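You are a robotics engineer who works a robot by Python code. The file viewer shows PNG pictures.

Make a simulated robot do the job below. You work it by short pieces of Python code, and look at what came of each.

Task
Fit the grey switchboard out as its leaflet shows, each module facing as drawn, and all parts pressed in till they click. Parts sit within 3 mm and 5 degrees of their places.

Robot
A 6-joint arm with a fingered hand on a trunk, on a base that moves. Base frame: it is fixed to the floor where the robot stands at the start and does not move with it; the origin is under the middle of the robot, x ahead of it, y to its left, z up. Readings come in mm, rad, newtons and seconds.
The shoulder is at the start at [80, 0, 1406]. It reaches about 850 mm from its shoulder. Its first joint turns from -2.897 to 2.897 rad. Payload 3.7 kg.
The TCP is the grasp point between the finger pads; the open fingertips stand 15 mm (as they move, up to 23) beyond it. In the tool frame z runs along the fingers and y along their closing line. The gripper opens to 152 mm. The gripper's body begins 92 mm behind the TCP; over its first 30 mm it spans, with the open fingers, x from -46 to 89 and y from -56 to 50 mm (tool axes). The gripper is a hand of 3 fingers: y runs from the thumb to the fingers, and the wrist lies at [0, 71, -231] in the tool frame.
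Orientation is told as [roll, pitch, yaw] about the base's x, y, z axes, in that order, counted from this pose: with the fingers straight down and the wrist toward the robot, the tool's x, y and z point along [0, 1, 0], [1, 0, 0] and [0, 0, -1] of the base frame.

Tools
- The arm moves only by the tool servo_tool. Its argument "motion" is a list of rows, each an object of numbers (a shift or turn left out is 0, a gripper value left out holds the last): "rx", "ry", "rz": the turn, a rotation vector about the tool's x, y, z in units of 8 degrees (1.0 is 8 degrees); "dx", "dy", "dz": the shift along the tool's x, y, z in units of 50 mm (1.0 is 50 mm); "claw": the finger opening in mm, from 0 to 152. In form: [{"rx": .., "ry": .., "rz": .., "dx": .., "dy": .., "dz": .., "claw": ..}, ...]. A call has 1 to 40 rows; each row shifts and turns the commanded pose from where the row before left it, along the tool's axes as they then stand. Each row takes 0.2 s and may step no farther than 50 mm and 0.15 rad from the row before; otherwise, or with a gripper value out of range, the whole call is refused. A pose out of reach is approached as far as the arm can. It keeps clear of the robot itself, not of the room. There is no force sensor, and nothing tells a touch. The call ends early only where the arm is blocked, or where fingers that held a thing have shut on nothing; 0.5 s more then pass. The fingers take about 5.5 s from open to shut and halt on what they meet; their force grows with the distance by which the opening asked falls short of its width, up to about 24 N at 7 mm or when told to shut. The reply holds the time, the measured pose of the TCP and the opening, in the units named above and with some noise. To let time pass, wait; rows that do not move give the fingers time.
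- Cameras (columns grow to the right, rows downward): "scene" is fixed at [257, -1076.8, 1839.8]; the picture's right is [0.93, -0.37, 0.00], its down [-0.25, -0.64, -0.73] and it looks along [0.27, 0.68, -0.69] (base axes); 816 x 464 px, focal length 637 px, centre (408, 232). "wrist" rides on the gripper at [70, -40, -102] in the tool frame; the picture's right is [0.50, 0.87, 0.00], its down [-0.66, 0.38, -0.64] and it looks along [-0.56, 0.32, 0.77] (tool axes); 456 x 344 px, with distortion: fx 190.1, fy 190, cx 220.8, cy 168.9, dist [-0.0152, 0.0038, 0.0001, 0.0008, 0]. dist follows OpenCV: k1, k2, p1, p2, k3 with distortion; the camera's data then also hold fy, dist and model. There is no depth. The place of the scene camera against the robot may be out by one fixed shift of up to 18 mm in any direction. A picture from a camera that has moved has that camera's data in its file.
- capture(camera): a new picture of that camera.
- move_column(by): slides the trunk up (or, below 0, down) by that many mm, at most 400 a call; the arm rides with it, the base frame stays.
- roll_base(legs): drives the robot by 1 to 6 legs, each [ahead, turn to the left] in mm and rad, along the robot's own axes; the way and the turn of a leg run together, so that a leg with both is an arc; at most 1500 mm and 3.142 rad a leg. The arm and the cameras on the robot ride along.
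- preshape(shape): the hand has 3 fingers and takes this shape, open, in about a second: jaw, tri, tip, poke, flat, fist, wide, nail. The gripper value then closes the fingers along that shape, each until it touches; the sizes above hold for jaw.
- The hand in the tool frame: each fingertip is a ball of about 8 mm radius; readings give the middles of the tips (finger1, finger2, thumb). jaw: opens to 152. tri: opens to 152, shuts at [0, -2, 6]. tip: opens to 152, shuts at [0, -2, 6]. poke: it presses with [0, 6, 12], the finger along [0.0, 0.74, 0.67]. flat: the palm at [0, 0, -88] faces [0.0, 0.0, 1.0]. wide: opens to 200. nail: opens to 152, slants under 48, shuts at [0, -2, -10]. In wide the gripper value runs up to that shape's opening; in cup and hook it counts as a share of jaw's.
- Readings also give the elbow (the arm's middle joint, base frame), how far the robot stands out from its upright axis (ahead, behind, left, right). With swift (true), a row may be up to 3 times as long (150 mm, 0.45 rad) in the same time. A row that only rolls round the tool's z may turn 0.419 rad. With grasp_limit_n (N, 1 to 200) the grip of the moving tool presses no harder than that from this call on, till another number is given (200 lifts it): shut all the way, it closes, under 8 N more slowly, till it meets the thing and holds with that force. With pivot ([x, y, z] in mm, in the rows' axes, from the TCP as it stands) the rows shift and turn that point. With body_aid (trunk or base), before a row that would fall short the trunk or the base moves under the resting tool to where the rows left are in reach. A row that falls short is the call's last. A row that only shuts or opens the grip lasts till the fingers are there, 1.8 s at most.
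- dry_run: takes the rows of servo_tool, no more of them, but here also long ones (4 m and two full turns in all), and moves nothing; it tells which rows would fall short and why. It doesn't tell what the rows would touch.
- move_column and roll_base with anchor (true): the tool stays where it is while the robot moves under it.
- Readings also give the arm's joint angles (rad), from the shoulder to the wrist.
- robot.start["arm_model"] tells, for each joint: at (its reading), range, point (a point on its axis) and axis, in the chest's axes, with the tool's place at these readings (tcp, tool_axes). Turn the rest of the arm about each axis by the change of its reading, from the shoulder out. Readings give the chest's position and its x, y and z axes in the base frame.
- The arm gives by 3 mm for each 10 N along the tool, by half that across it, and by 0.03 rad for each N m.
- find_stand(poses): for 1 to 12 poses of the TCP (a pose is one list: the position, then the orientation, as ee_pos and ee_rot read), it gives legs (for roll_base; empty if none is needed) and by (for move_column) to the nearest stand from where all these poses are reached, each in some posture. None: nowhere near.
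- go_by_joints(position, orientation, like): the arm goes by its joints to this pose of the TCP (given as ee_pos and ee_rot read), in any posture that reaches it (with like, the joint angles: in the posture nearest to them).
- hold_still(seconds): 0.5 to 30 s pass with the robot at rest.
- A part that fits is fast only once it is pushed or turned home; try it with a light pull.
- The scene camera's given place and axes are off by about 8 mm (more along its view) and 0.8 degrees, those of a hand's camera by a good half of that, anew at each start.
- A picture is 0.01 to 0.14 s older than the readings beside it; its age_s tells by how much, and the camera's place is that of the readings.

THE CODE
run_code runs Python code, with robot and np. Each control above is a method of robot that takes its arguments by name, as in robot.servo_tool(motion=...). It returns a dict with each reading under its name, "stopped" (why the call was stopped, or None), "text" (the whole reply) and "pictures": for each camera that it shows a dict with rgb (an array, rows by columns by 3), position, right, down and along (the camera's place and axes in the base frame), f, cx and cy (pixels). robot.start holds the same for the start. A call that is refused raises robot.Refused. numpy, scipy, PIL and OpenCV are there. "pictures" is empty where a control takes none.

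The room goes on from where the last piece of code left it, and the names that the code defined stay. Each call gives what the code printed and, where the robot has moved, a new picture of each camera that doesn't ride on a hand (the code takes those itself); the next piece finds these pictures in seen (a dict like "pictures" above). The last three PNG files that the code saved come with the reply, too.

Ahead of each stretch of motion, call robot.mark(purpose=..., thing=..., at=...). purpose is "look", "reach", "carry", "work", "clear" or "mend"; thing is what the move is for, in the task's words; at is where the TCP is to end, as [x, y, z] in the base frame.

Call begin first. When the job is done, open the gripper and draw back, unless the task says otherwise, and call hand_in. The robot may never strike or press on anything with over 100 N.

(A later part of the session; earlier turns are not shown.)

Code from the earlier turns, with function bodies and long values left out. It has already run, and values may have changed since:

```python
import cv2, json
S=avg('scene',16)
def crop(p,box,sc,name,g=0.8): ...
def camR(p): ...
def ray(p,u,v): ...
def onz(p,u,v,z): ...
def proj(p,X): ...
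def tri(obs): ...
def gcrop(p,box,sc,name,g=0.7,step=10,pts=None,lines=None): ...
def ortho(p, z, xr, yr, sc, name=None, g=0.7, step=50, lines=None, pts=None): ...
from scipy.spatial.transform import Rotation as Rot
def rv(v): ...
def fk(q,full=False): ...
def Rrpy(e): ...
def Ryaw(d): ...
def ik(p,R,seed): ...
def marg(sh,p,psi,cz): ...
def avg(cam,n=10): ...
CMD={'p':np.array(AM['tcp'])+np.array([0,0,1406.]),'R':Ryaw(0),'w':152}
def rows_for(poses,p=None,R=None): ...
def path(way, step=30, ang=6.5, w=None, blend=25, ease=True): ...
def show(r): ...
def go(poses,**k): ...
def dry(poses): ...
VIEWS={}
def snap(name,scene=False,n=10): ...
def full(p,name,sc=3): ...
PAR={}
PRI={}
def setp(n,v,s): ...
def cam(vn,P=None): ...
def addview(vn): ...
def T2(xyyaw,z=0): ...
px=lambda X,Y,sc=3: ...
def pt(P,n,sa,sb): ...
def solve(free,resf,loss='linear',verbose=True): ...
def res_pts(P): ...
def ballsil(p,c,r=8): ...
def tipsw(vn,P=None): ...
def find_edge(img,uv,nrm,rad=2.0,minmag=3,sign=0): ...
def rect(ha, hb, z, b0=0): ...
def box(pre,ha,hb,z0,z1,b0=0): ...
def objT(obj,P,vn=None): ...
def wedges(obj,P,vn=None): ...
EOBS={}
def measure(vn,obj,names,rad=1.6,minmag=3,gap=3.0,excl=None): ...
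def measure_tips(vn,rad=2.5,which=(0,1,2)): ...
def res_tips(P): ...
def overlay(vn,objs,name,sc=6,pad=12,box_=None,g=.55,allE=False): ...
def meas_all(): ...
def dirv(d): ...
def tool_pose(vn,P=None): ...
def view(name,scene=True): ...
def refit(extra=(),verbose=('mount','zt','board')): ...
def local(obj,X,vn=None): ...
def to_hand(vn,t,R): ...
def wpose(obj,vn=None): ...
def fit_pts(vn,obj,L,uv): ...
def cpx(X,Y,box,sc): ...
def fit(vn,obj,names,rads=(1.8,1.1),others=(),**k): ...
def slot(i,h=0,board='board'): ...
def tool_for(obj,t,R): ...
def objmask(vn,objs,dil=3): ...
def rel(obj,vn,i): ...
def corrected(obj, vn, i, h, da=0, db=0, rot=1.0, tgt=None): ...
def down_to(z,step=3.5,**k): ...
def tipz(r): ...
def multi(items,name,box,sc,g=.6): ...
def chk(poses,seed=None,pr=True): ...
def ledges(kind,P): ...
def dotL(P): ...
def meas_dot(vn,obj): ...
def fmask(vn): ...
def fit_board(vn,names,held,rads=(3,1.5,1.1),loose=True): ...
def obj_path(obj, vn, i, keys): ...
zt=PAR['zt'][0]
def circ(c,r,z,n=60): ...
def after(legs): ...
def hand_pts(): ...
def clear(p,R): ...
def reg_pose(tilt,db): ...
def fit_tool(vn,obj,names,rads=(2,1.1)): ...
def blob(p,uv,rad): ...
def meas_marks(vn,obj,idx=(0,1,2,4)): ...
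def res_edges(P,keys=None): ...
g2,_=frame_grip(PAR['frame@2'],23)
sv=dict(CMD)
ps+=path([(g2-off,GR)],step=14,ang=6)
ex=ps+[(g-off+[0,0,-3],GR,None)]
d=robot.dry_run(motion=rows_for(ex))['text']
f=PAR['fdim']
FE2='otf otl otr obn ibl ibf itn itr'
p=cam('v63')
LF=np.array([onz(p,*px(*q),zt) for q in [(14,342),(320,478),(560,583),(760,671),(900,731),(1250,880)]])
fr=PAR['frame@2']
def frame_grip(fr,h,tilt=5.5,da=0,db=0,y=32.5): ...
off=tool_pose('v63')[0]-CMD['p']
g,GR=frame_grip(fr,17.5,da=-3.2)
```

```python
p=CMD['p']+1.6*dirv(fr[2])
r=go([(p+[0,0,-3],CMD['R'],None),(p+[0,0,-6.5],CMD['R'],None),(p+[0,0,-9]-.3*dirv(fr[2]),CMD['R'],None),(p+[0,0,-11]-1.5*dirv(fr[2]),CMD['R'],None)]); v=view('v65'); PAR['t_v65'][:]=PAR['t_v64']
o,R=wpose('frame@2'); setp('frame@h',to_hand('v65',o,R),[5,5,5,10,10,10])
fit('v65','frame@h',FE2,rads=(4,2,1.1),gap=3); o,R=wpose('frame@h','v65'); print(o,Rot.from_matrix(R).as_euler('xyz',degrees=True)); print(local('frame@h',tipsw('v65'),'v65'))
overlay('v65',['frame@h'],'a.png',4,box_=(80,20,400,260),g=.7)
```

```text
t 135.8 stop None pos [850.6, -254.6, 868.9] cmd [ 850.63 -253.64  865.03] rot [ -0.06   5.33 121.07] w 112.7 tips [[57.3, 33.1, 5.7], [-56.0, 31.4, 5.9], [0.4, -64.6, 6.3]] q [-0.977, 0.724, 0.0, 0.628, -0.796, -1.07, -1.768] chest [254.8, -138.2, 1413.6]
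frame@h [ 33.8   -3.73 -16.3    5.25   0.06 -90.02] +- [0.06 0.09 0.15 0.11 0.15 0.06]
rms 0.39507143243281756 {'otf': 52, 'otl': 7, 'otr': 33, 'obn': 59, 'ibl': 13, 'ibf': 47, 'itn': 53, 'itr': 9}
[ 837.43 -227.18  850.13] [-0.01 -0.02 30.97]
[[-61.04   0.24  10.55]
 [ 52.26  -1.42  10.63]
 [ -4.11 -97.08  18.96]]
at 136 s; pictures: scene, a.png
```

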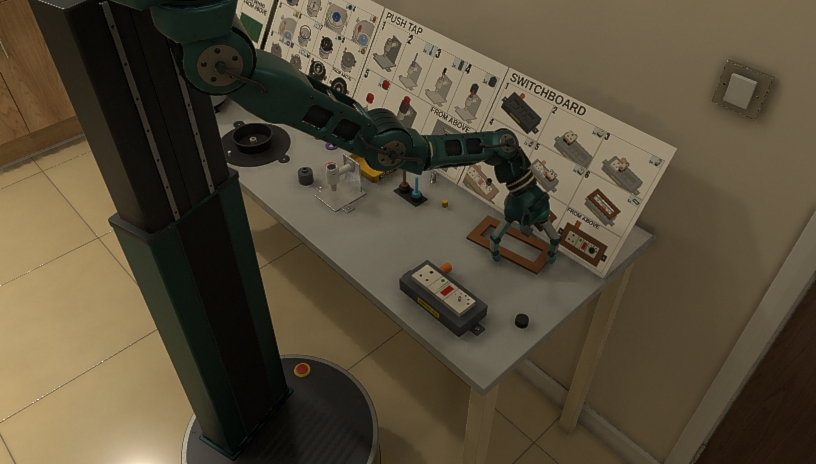

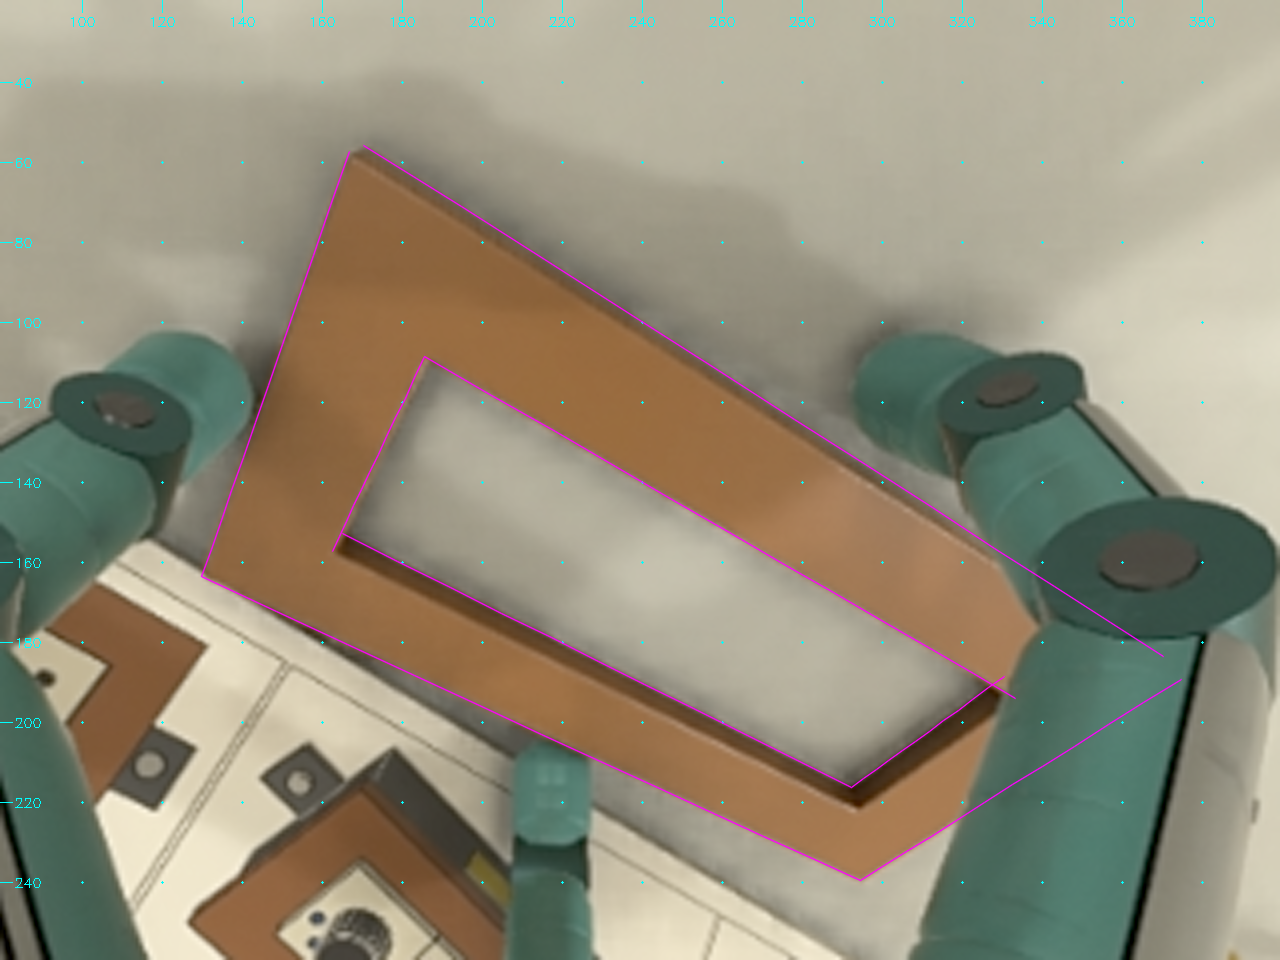

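```python
del EOBS[('v65','frame@h')]
p=CMD['p']+[0,0,1.2]-1.5*dirv(fr[2])
r=go([(p,CMD['R'],108),(p,CMD['R'],96)],grasp_limit_n=6); v=view('v66'); PAR['t_v66'][:]=PAR['t_v64']
PAR['frame@h'][:2]+=[-1.5,3.7]
fit('v66','frame@h',FE2,rads=(5,3,2,1.1),gap=3); o,R=wpose('frame@h','v66'); print(o,Rot.from_matrix(R).as_euler('xyz',degrees=True)); print(local('frame@h',tipsw('v66'),'v66'))
overlay('v66',['frame@h'],'a.png',4,box_=(80,20,400,260),g=.7)
```

```text
t 137.1 stop None pos [851.4, -254.8, 867.4] cmd [ 849.35 -254.41  866.23] rot [ -0.17   5.33 120.95] w 98.7 tips [[52.1, 30.0, 6.0], [-50.6, 28.7, 7.8], [-0.4, -53.9, 6.5]] q [-0.976, 0.714, 0.0, 0.654, -0.789, -1.079, -1.778] chest [255.2, -137.7, 1413.5]
frame@h [ 32.    -0.56 -16.93   5.36   0.33 -90.97] +- [0.06 0.08 0.13 0.1  0.15 0.06]
rms 0.33075694215485074 {'otf': 52, 'otl': 7, 'otr': 21, 'obn': 37, 'ibl': 13, 'ibf': 47, 'itn': 54, 'itr': 6}
[ 836.54 -230.55  848.16] [ 0.1   0.04 29.89]
[[-52.68  -1.89  10.85]
 [ 50.04  -1.57   9.6 ]
 [  1.24 -84.54  18.41]]
at 137 s; pictures: scene, a.png
```

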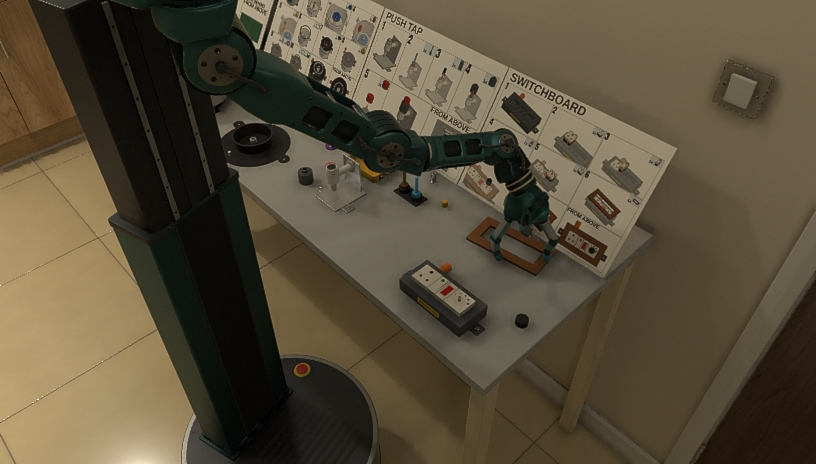

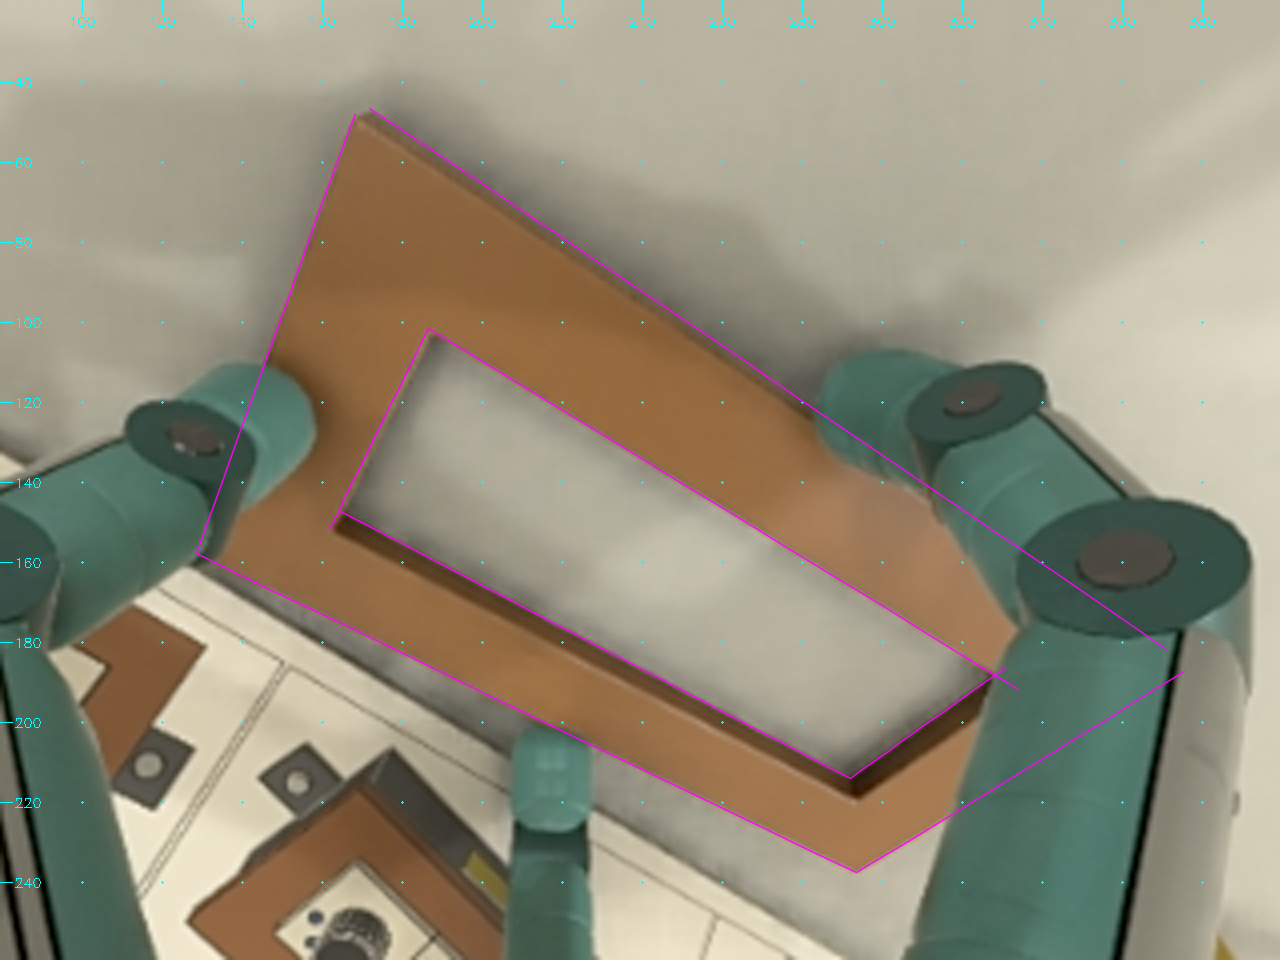

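```python
tp,TR=tool_for('frame@h',*slot(None,0))
robot.mark(purpose='carry',thing='brown frame',at=tp.tolist())
x0=PAR['frame@h'].copy(); p=CMD['p'].copy(); u=-dirv(22)
r=go([(p+[0,0,dz]+u*da,CMD['R'],None) for dz,da in ((2.5,0),(6,2),(9,7),(10,14))]); v=view('v67'); PAR['t_v67'][:]=PAR['t_v64']
fit('v67','frame@h',FE2,rads=(4,2,1.1),gap=3); print('change',PAR['frame@h']-x0); o,R=wpose('frame@h','v67'); print(o,Rot.from_matrix(R).as_euler('xyz',degrees=True)); print(local('frame@h',tipsw('v67'),'v67'))
overlay('v67',['frame@h'],'a.png',4,box_=(80,20,400,260),g=.7)
```

```text
t 138.4 stop None pos [837.9, -262.5, 877.5] cmd [ 836.36 -259.65  876.23] rot [ -0.06   5.56 121.12] w 98.6 tips [[50.9, 29.7, 5.7], [-49.7, 29.0, 6.6], [-0.4, -53.9, 6.5]] q [-0.965, 0.621, 0.0, 0.866, -0.75, -1.157, -1.876] chest [256.9, -137.7, 1413.9]
frame@h [ 31.75  -0.62 -17.54   4.51   0.2  -90.92] +- [0.07 0.09 0.16 0.11 0.17 0.06]
rms 0.4568519053660218 {'otf': 53, 'otl': 8, 'otr': 21, 'obn': 42, 'ibl': 11, 'ibf': 47, 'itn': 54, 'itr': 3}
change [-0.25 -0.06 -0.61 -0.85 -0.13  0.05]
[ 823.19 -238.62  857.55] [-0.98  0.03 30.11]
[[-51.52  -1.95  11.85]
 [ 49.08  -1.08  11.23]
 [  1.11 -84.51  17.74]]
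at 138 s; pictures: scene, a.png
```

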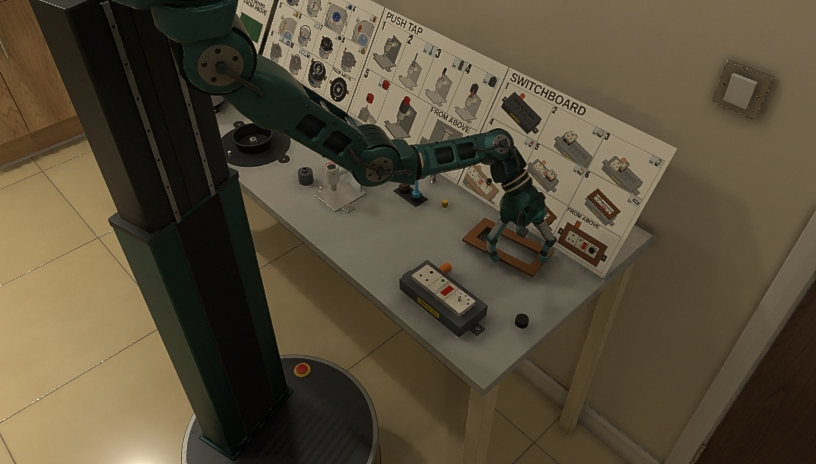

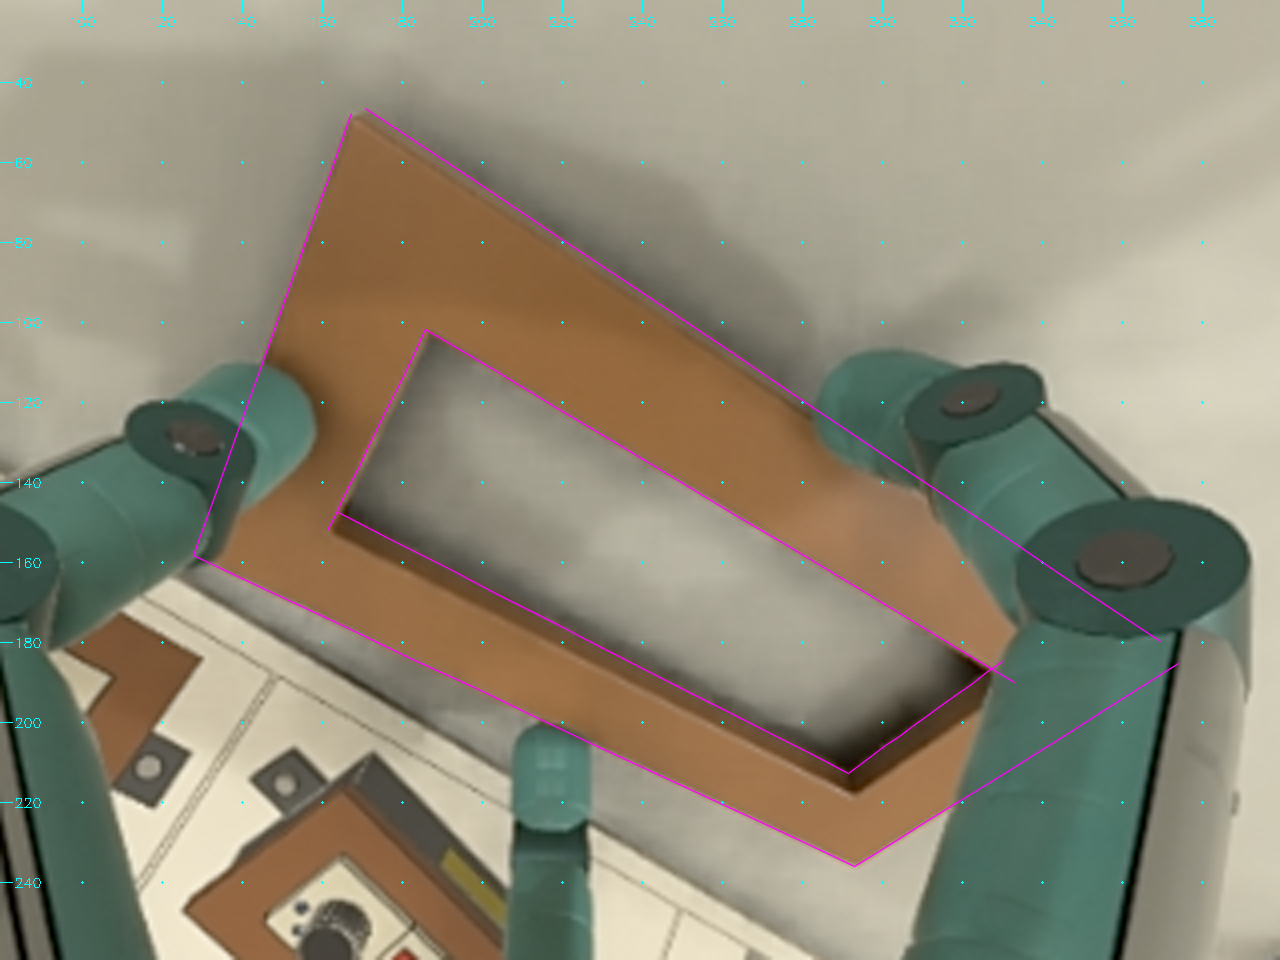

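```python
x0=PAR['frame@h'].copy()
Rn=rv([0,0,np.radians(-4)])@CMD['R']
r=go(path([(CMD['p']+u*48+[0,0,1],Rn)],step=14)); v=view('v68'); PAR['t_v68'][:]=PAR['t_v64']
fit('v68','frame@h',FE2,rads=(3,1.5,1.1),gap=3); print('change',PAR['frame@h']-x0); o,R=wpose('frame@h','v68'); print(o,Rot.from_matrix(R).as_euler('xyz',degrees=True)); print(local('frame@h',tipsw('v68'),'v68'))
overlay('v68',['frame@h'],'a.png',4,box_=(80,20,400,260),g=.7)
```

```text
t 139.6 stop None pos [791.8, -279.0, 877.2] cmd [ 791.86 -277.64  877.23] rot [ -0.29   5.61 117.4 ] w 98.6 tips [[50.9, 29.7, 5.7], [-49.7, 29.0, 6.6], [-0.4, -53.9, 6.5]] q [-0.937, 0.452, 0.0, 1.168, -0.728, -1.276, -1.943] chest [256.7, -137.8, 1413.9]
frame@h [ 31.71  -0.67 -17.66   4.54   0.1  -90.91] +- [0.07 0.08 0.14 0.11 0.16 0.06]
rms 0.4426961045664675 {'otf': 53, 'otl': 8, 'otr': 21, 'obn': 43, 'ibl': 14, 'ibf': 46, 'itn': 54, 'itr': 3}
change [-0.05 -0.05 -0.12  0.03 -0.1   0.01]
[ 778.95 -254.22  857.11] [-1.   -0.29 26.43]
[[-51.55  -1.87  12.05]
 [ 49.05  -1.04  11.27]
 [  1.06 -84.45  17.91]]
at 140 s; pictures: scene, a.png
```

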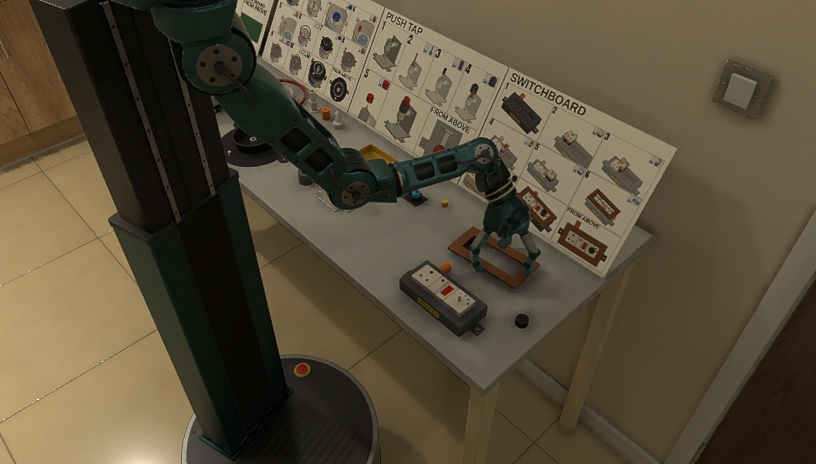

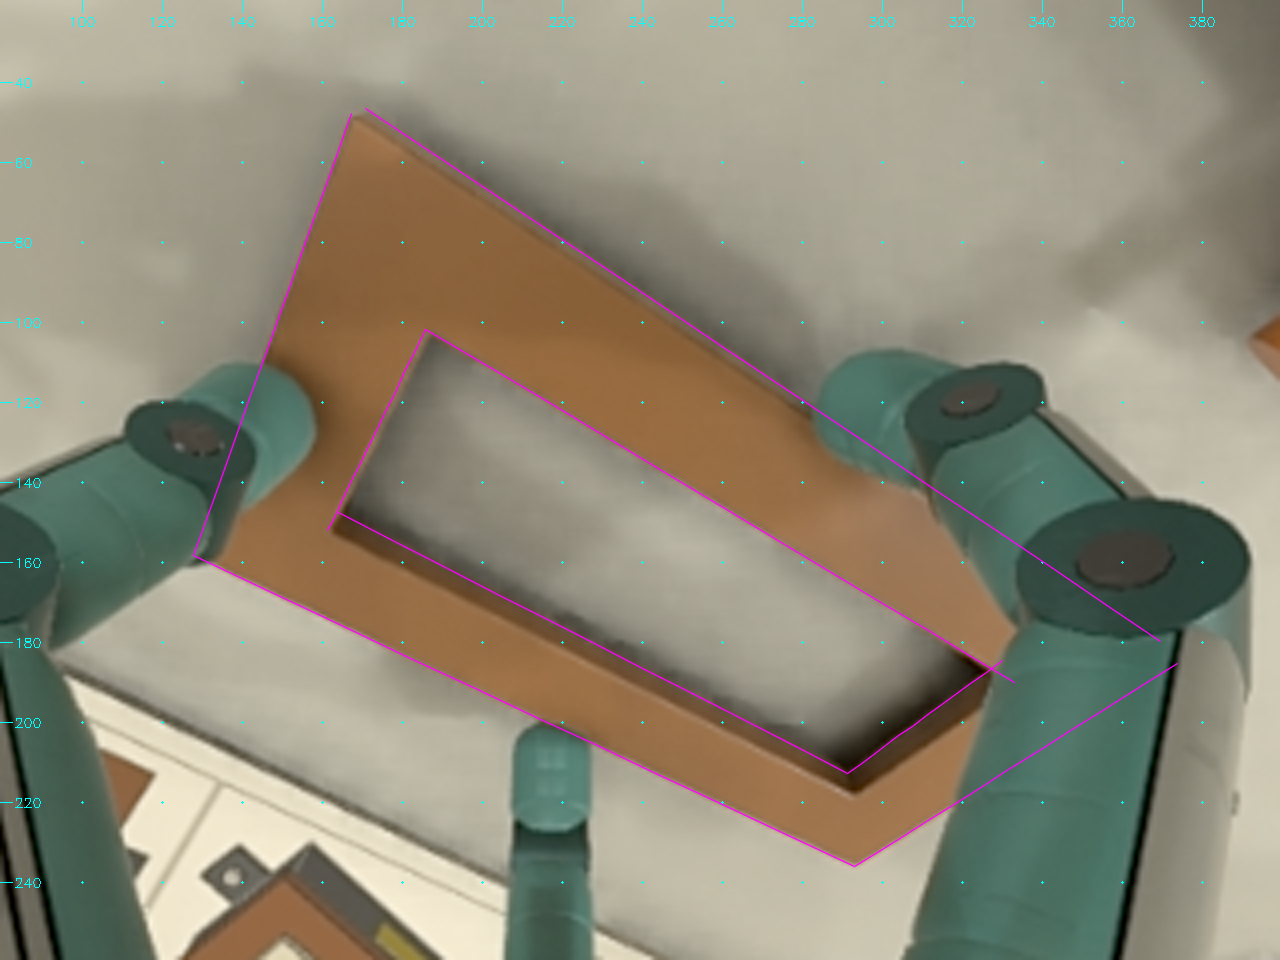

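```python
PAR['t_v55'][:]=PAR['t_v52']; fit_board('v55','obn otr otf',['reg@s','socket@w','switch@s','lamp@s'],rads=(2.5,1.1))
measure('v55','lamp@s','otf rtl rtf rbr',rad=1.2,gap=2); solve(['t_v55'],lambda P:res_edges(P,[('v55','board'),('v55','lamp@s')]))
PRI['reg@s'][1][:]=[.7,.7,.3,.3,.3,.7]; meas_marks('v55','reg@s',(4,)); measure('S_v56','reg@s','otn otr otf obn obr',rad=.9,gap=2)
fit('v55','reg@s','otn obn otr otf',rads=(1.3,1),gap=2,others=[('S_v56','reg@s')]); rel('reg@s',None,3)
PRI['socket@w'][0][:]=np.r_[slot(0)[0]+[0,0,-19.4],0,0,21.7]; PRI['socket@w'][1][:]=[.7,.7,.3,.3,.3,.7]
for vn,h,nm in (('v18','switch@h','otl otn'),('v21','switch@w','otl otn'),('v29','lamp@h','otl otf'),('v31','lamp@h2','otl otf'),('v33','lamp@h3','otl otf'),('v48','reg@h','otl otn obn')):
    measure(vn,'socket@w',nm,rad=1.3,gap=2,excl=objmask(vn,[h]))
measure('S_v56','socket@w','otn otl otf obn',rad=.9,gap=2)
solve(['socket@w'],lambda P:res_edges(P,[k for k in EOBS if k[1]=='socket@w'])); rel('socket@w',None,0)
PRI['switch@s'][1][:]=[.7,.7,.3,.3,.3,.7]
for vn in ('v39','v52','v55'): measure(vn,'switch@s','otf:0:0.9 obn otn' if vn!='v55' else 'otf',rad=1.2,gap=2,excl=objmask(vn,['lamp@w'] if vn=='v39' else [])); meas_dot(vn,'switch@s')
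solve(['switch@s'],lambda P:res_edges(P,[k for k in EOBS if k[1]=='switch@s'])); rel('switch@s',None,1)
tF,Rb=slot(None); ROWC=(PAR['socket@w'][:3]+PAR['reg@s'][:3])/2; dF=(ROWC-tF)@Rb; print('row centre',dF)
tp,TR=corrected('frame@h','v68',None,16,da=dF[0],db=dF[1])
ps=path([(CMD['p']+u*22+[0,0,56],TR),(tp+[0,0,19],TR),(tp,TR)],step=20,blend=12); chk(ps); print([(p-tp).round(0).tolist() for p,_,_ in ps]); print(robot.dry_run(motion=rows_for(ps))['text'])
```

```text
t_v55 [-1.54  0.94  0.07 -0.03 -0.    0.13] +- [0.16 0.1  0.25 0.13 0.15 0.08]
board rms 0.22836502936186684
t_v55 [-1.4   0.91 -0.09 -0.01  0.06  0.12] +- [0.13 0.1  0.14 0.13 0.13 0.08]
reg@s [ 645.76 -362.42  861.08   -0.05   -0.27   21.24] +- [0.16 0.2  0.21 0.25 0.22 0.19]
rms 0.45111472547915843 {'otn': 20, 'obn': 27, 'otr': 2, 'otf': 4}
reg@s in slot frame: a,b,z [  0.39  -0.04 -19.48] rpy [-0.05 -0.27 -0.47]
socket@w [ 612.27 -278.95  861.53    0.51   -0.24   22.2 ] +- [0.09 0.15 0.12 0.18 0.16 0.13]
socket@w in slot frame: a,b,z [  0.15   0.16 -19.04] rpy [ 0.51 -0.24  0.49]
switch@s [ 625.02 -309.92  860.98   -0.01   -0.36   21.48] +- [0.15 0.24 0.18 0.29 0.19 0.4 ]
switch@s in slot frame: a,b,z [  0.54   0.31 -19.58] rpy [-0.01 -0.36 -0.23]
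row centre [  0.27   0.06 -19.26]
5:39 5:35 5:31 5:28 5:27 5:26 5:26 5:26 5:26 5:26 5:26 5:28 5:30
[[149.0, 67.0, -32.0], [143.0, 64.0, -14.0], [137.0, 62.0, 3.0], [127.0, 57.0, 16.0], [110.0, 50.0, 17.0], [93.0, 42.0, 18.0], [76.0, 34.0, 18.0], [59.0, 27.0, 18.0], [41.0, 19.0, 18.0], [24.0, 11.0, 19.0], [7.0, 3.0, 18.0], [0.0, 0.0, 8.0], [0.0, 0.0, 0.0]]
every row is in reach
fingertips at the last pose, as now bent (base frame): [[582.0, -339.0, 909.0], [676.0, -302.0, 907.0], [661.0, -397.0, 915.0]]
at 140 s; pictures: scene
```

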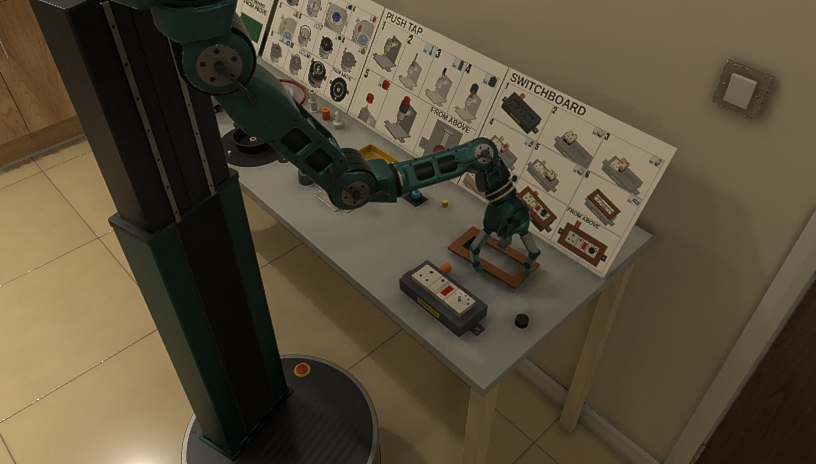

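```python
r=go(ps); v=view('v69'); PAR['t_v69'][:]=[-1.3,1.3,0,0,0,.1]
x0=PAR['frame@h'].copy()
p=cam('v69'); L=[proj(p,np.linspace(e[0],e[1],12)) for ob,ns in (('frame@h','itn ibf itf itl itr otn otf otl otr'),('socket@w','otf otl'),('reg@s','otf otr'),('lamp@s','rbn rbr rtl rtf')) for n,e in wedges(ob,PAR,'v69').items() if n in ns.split()]
gcrop(p,(120,40,350,250),6,'a.png',g=.6,step=20,lines=L)
```

```text
t 142.6 stop None pos [639.2, -346.2, 915.7] cmd [ 639.9  -345.37  916.16] rot [  0.29   4.87 112.64] w 98.6 tips [[50.9, 29.7, 5.7], [-49.7, 29.0, 6.6], [-0.4, -53.9, 6.5]] q [-0.728, 0.049, 0.0, 1.904, -0.63, -1.47, -2.262] chest [257.0, -137.6, 1413.9]
at 143 s; pictures: scene, a.png
```

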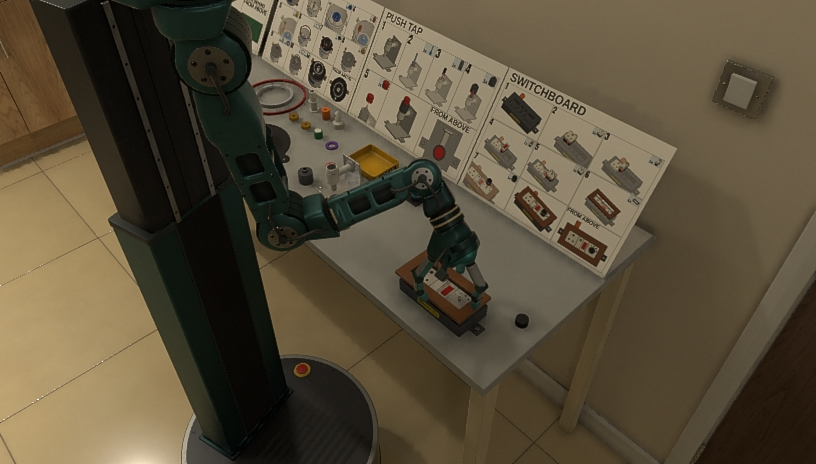

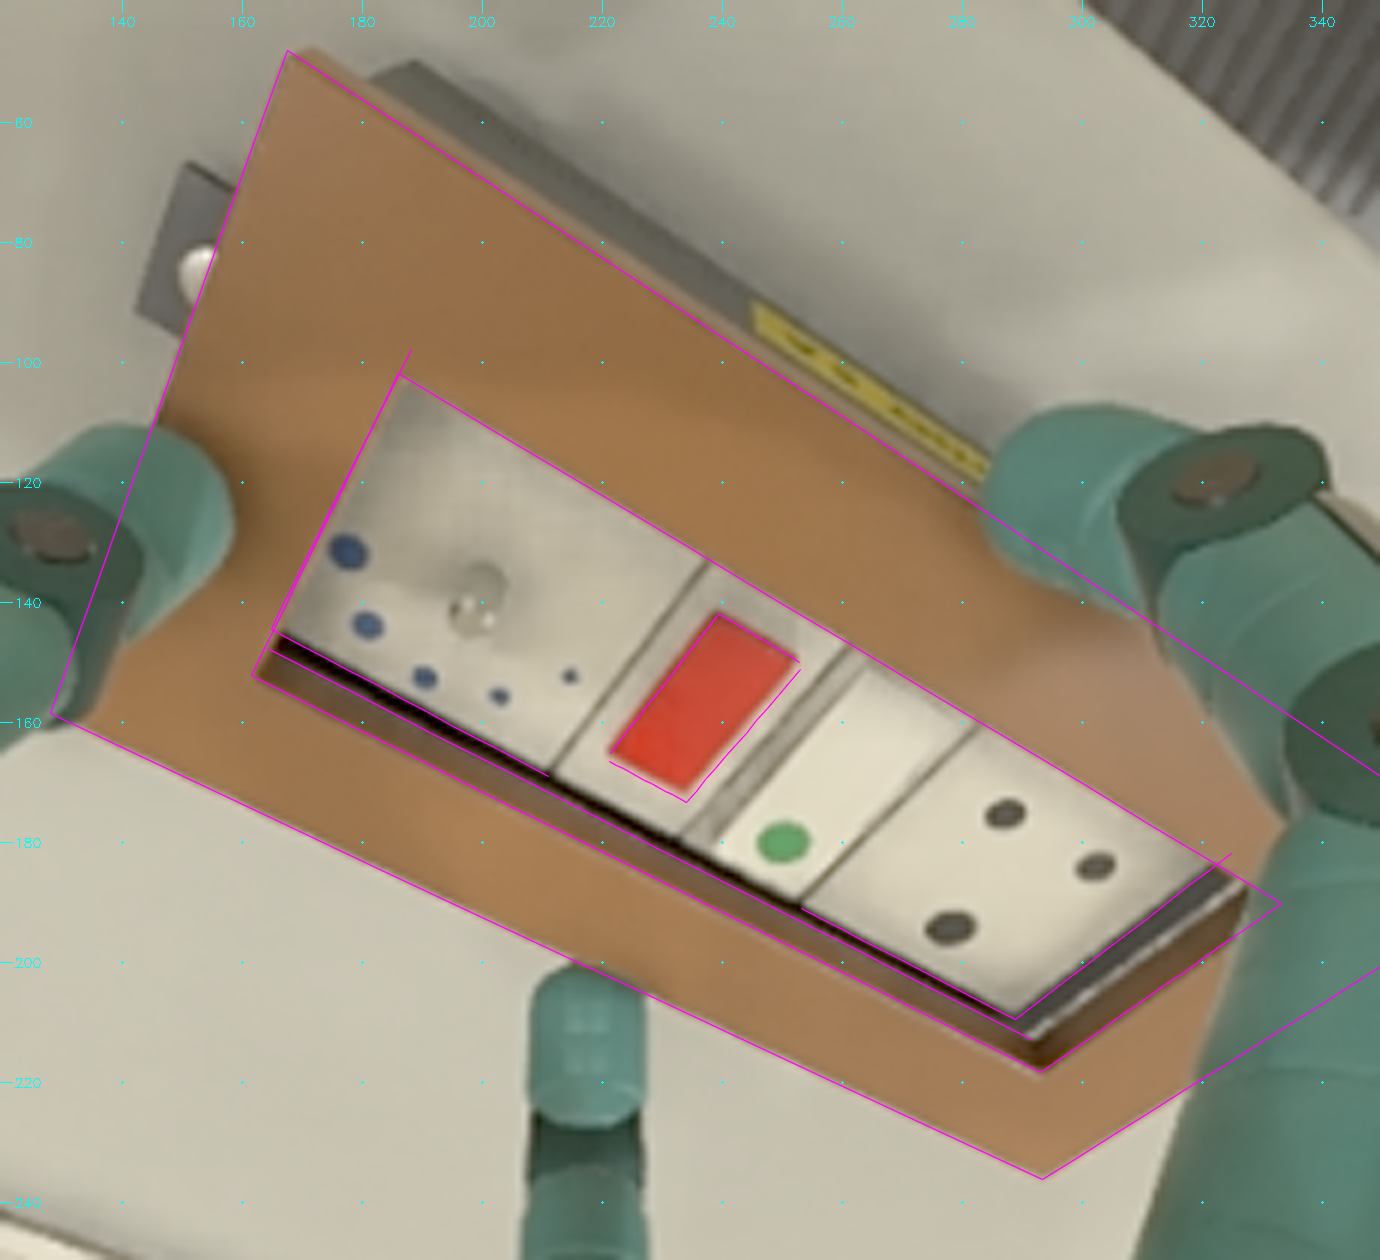

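```python
overlay('v69',['frame@h','socket@w','switch@s','lamp@s','reg@s'],'o69.png',sc=3,box_=(0,0,456,344))
```

```text
at 143 s; pictures: o69.png
```

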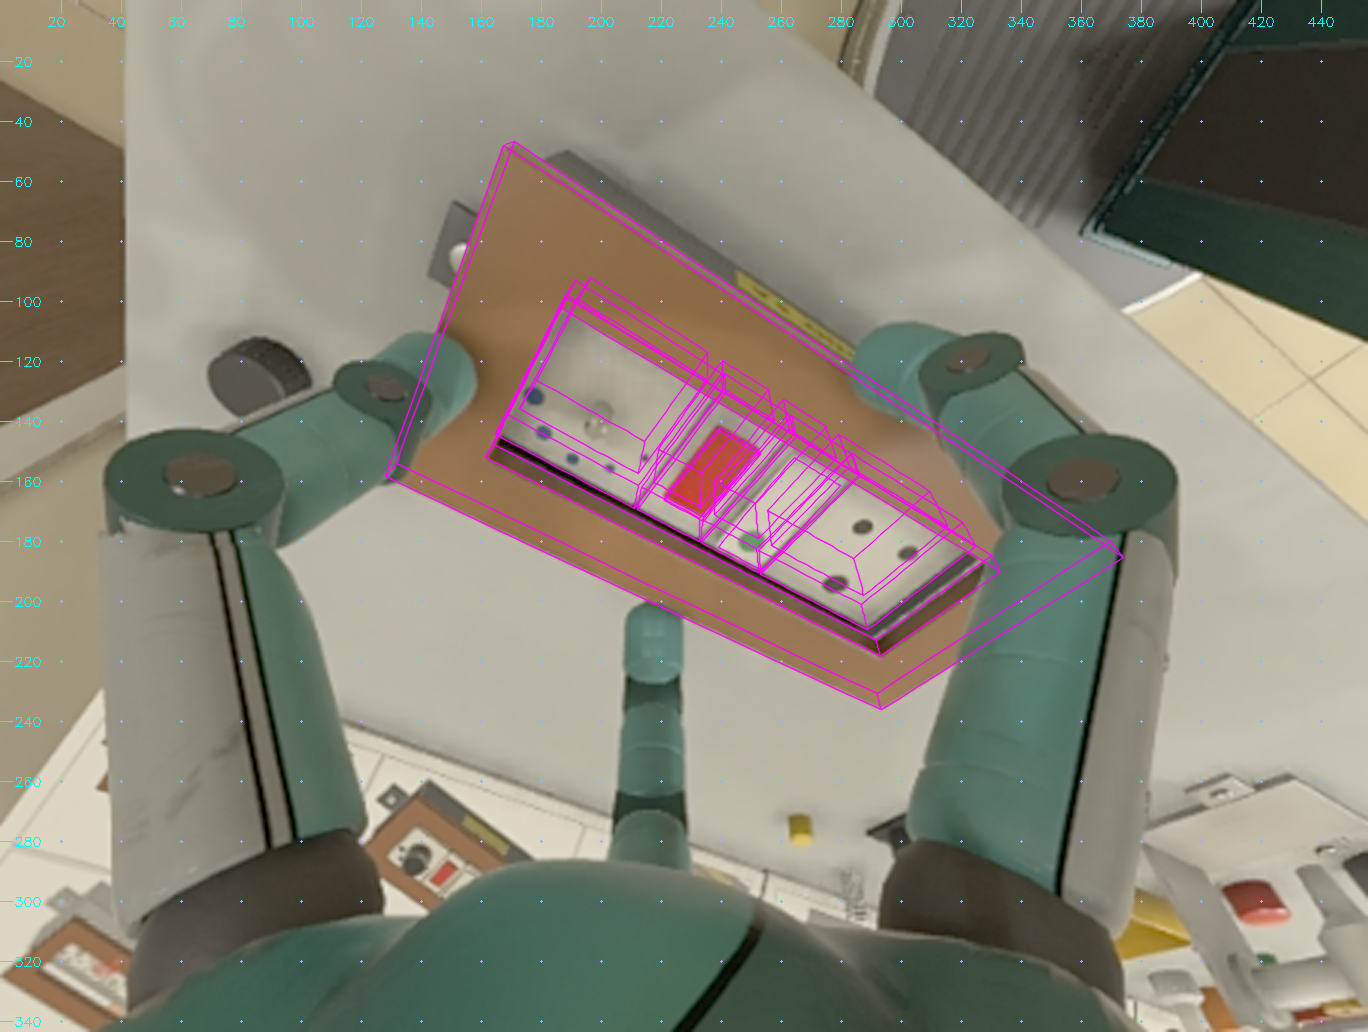

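```python
vn='v69'
PRI['t_'+vn][1][:]=[1.5,1.5,.8,.15,.15,.25]
keys=[(vn,o) for o in ['socket@w','reg@s','lamp@s','switch@s','board']]
for rad in (1.6,1.1):
    measure(vn,'socket@w','otf otl',rad=rad,gap=2)
    measure(vn,'reg@s','otf',rad=rad,gap=2); meas_marks(vn,'reg@s')
    measure(vn,'lamp@s','otf rbn rbr rtl rtf',rad=rad,gap=2)
    measure(vn,'switch@s','otf',rad=rad,gap=2); meas_dot(vn,'switch@s')
    measure(vn,'board','obn:0:0.3',rad=rad,gap=2)
    r_=solve(['t_'+vn],lambda P:res_edges(P,keys))
print(np.sqrt(np.mean(r_**2)))
for k in keys: 
    r=res_edges(PAR,[k]); print(k,len(r),np.sqrt(np.mean(r**2)))
old=PAR['frame@h'].copy()
print(FE2)
fit(vn,'frame@h',FE2)
print(PAR['frame@h']-old)
rel('frame@h',vn,None); print(dF)
print(tipsw(vn), local('frame@h',tipsw(vn),vn))
gcrop(cam(vn),(140,70,350,235),6,'a.png',g=.7,step=20)
```

```text
t_v69 [-0.78  2.74 -0.22  0.01  0.1   0.12] +- [0.11 0.08 0.13 0.08 0.12 0.07]
t_v69 [-0.78  2.74 -0.21  0.    0.11  0.12] +- [0.11 0.08 0.13 0.08 0.12 0.07]
0.46000216816753364
('v69', 'socket@w') 39 0.251028396499216
('v69', 'reg@s') 33 0.6897060642901404
('v69', 'lamp@s') 48 0.47734491854230204
('v69', 'switch@s') 11 0.5437200914510073
('v69', 'board') 31 0.24983039477222657
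otf otl otr obn ibl ibf itn itr
frame@h [ 31.86  -0.37 -17.24   4.38   0.53 -90.9 ] +- [0.05 0.08 0.13 0.09 0.15 0.06]
rms 0.3987668902112239 {'otf': 53, 'otl': 8, 'otr': 21, 'obn': 34, 'ibl': 14, 'ibf': 47, 'itn': 53, 'itr': 18}
[ 0.16  0.3   0.43 -0.16  0.43  0.  ]
frame@h in slot frame: a,b,z [ 0.27  3.41 15.06] rpy [-0.45  0.83  0.09]
[  0.27   0.06 -19.26]
[[ 581.02 -338.45  907.65]
 [ 674.09 -300.27  906.14]
 [ 660.6  -395.49  913.54]] [[-51.33  -2.11  11.26]
 [ 49.27  -1.23  11.22]
 [  1.28 -84.68  17.27]]
at 143 s; pictures: a.png
```

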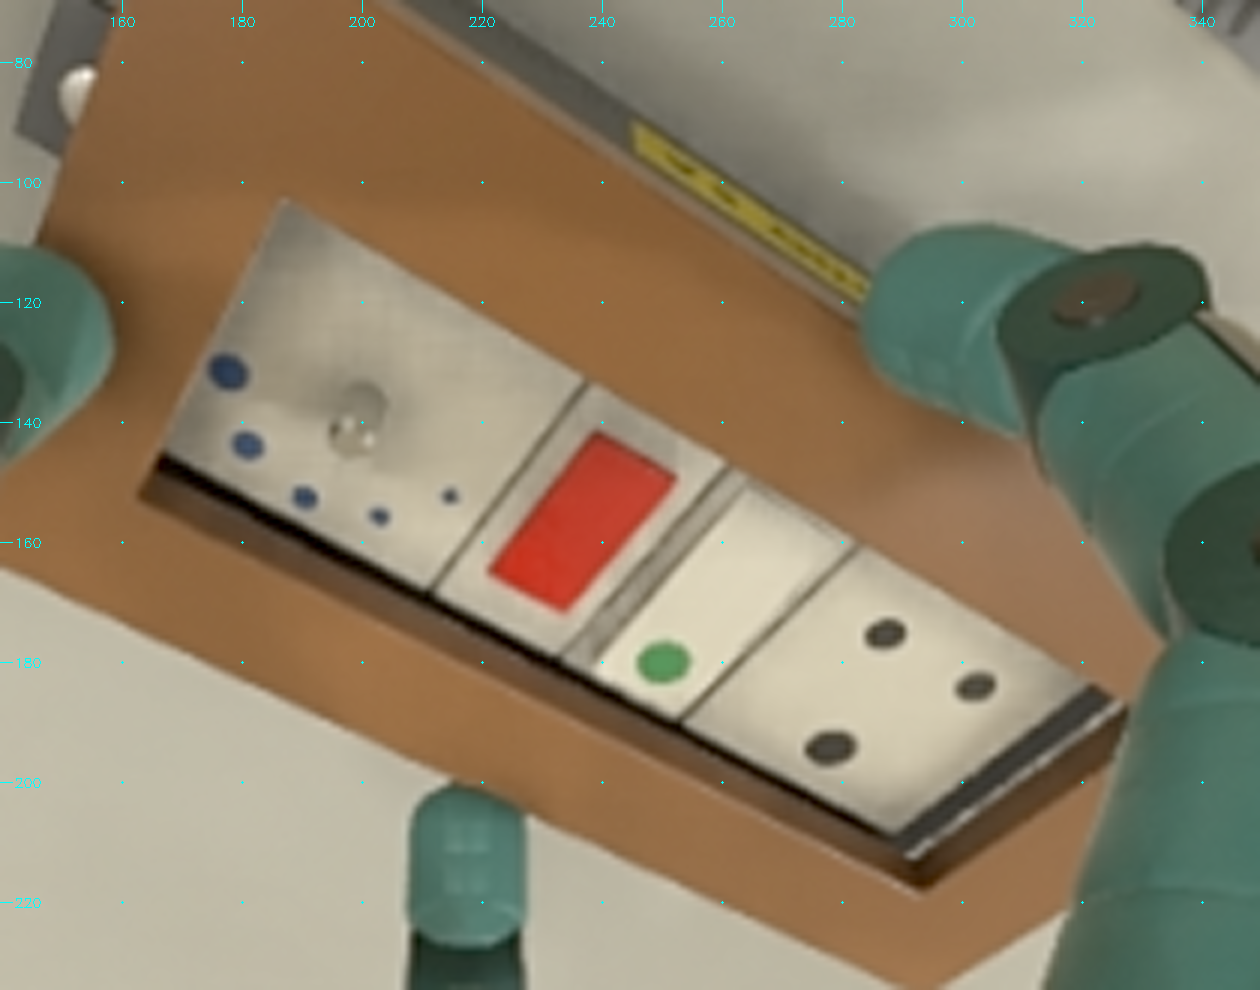

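```python
overlay(vn,['frame@h','socket@w','switch@s','lamp@s','reg@s','board'],'a.png',sc=5,box_=(120,35,385,245))
overlay('S_'+vn,['frame@h'],'b.png',sc=8,pad=25)
print(tool_pose(vn)[0]-CMD['p'], cam(vn)['position'] if 'position' in cam(vn) else cam(vn).keys())
for k in ['v54','v55','v56','v57','v58','v59','v60']:
    if 't_'+k in PAR: print(k,PAR['t_'+k],VIEWS[k]['r']['ee_pos'],VIEWS[k].get('st'))
```

```text
[-0.63 -0.23 -0.67] [ 582.48 -402.17 1024.04]
v54 [0. 0. 0. 0. 0. 0.] [645.4, -361.6, 915.5] st4
v55 [-1.4   0.91 -0.09 -0.01  0.06  0.12] [646.0, -360.4, 909.0] st4
v56 [-1.3   0.86  0.46  0.06  0.07 -0.02] [838.9, -226.1, 901.4] st4
v57 [-1.47  1.47  0.2   0.04 -0.02 -0.09] [840.7, -226.5, 867.0] st4
v58 [-1.18  1.98 -0.29  0.05 -0.03 -0.01] [840.8, -226.8, 865.5] st4
v59 [-1.18  1.98 -0.29  0.05 -0.03 -0.01] [843.2, -225.6, 866.7] st4
v60 [-1.18  1.98 -0.29  0.05 -0.03 -0.01] [843.2, -225.6, 866.7] st4
at 143 s; pictures: a.png, b.png
```

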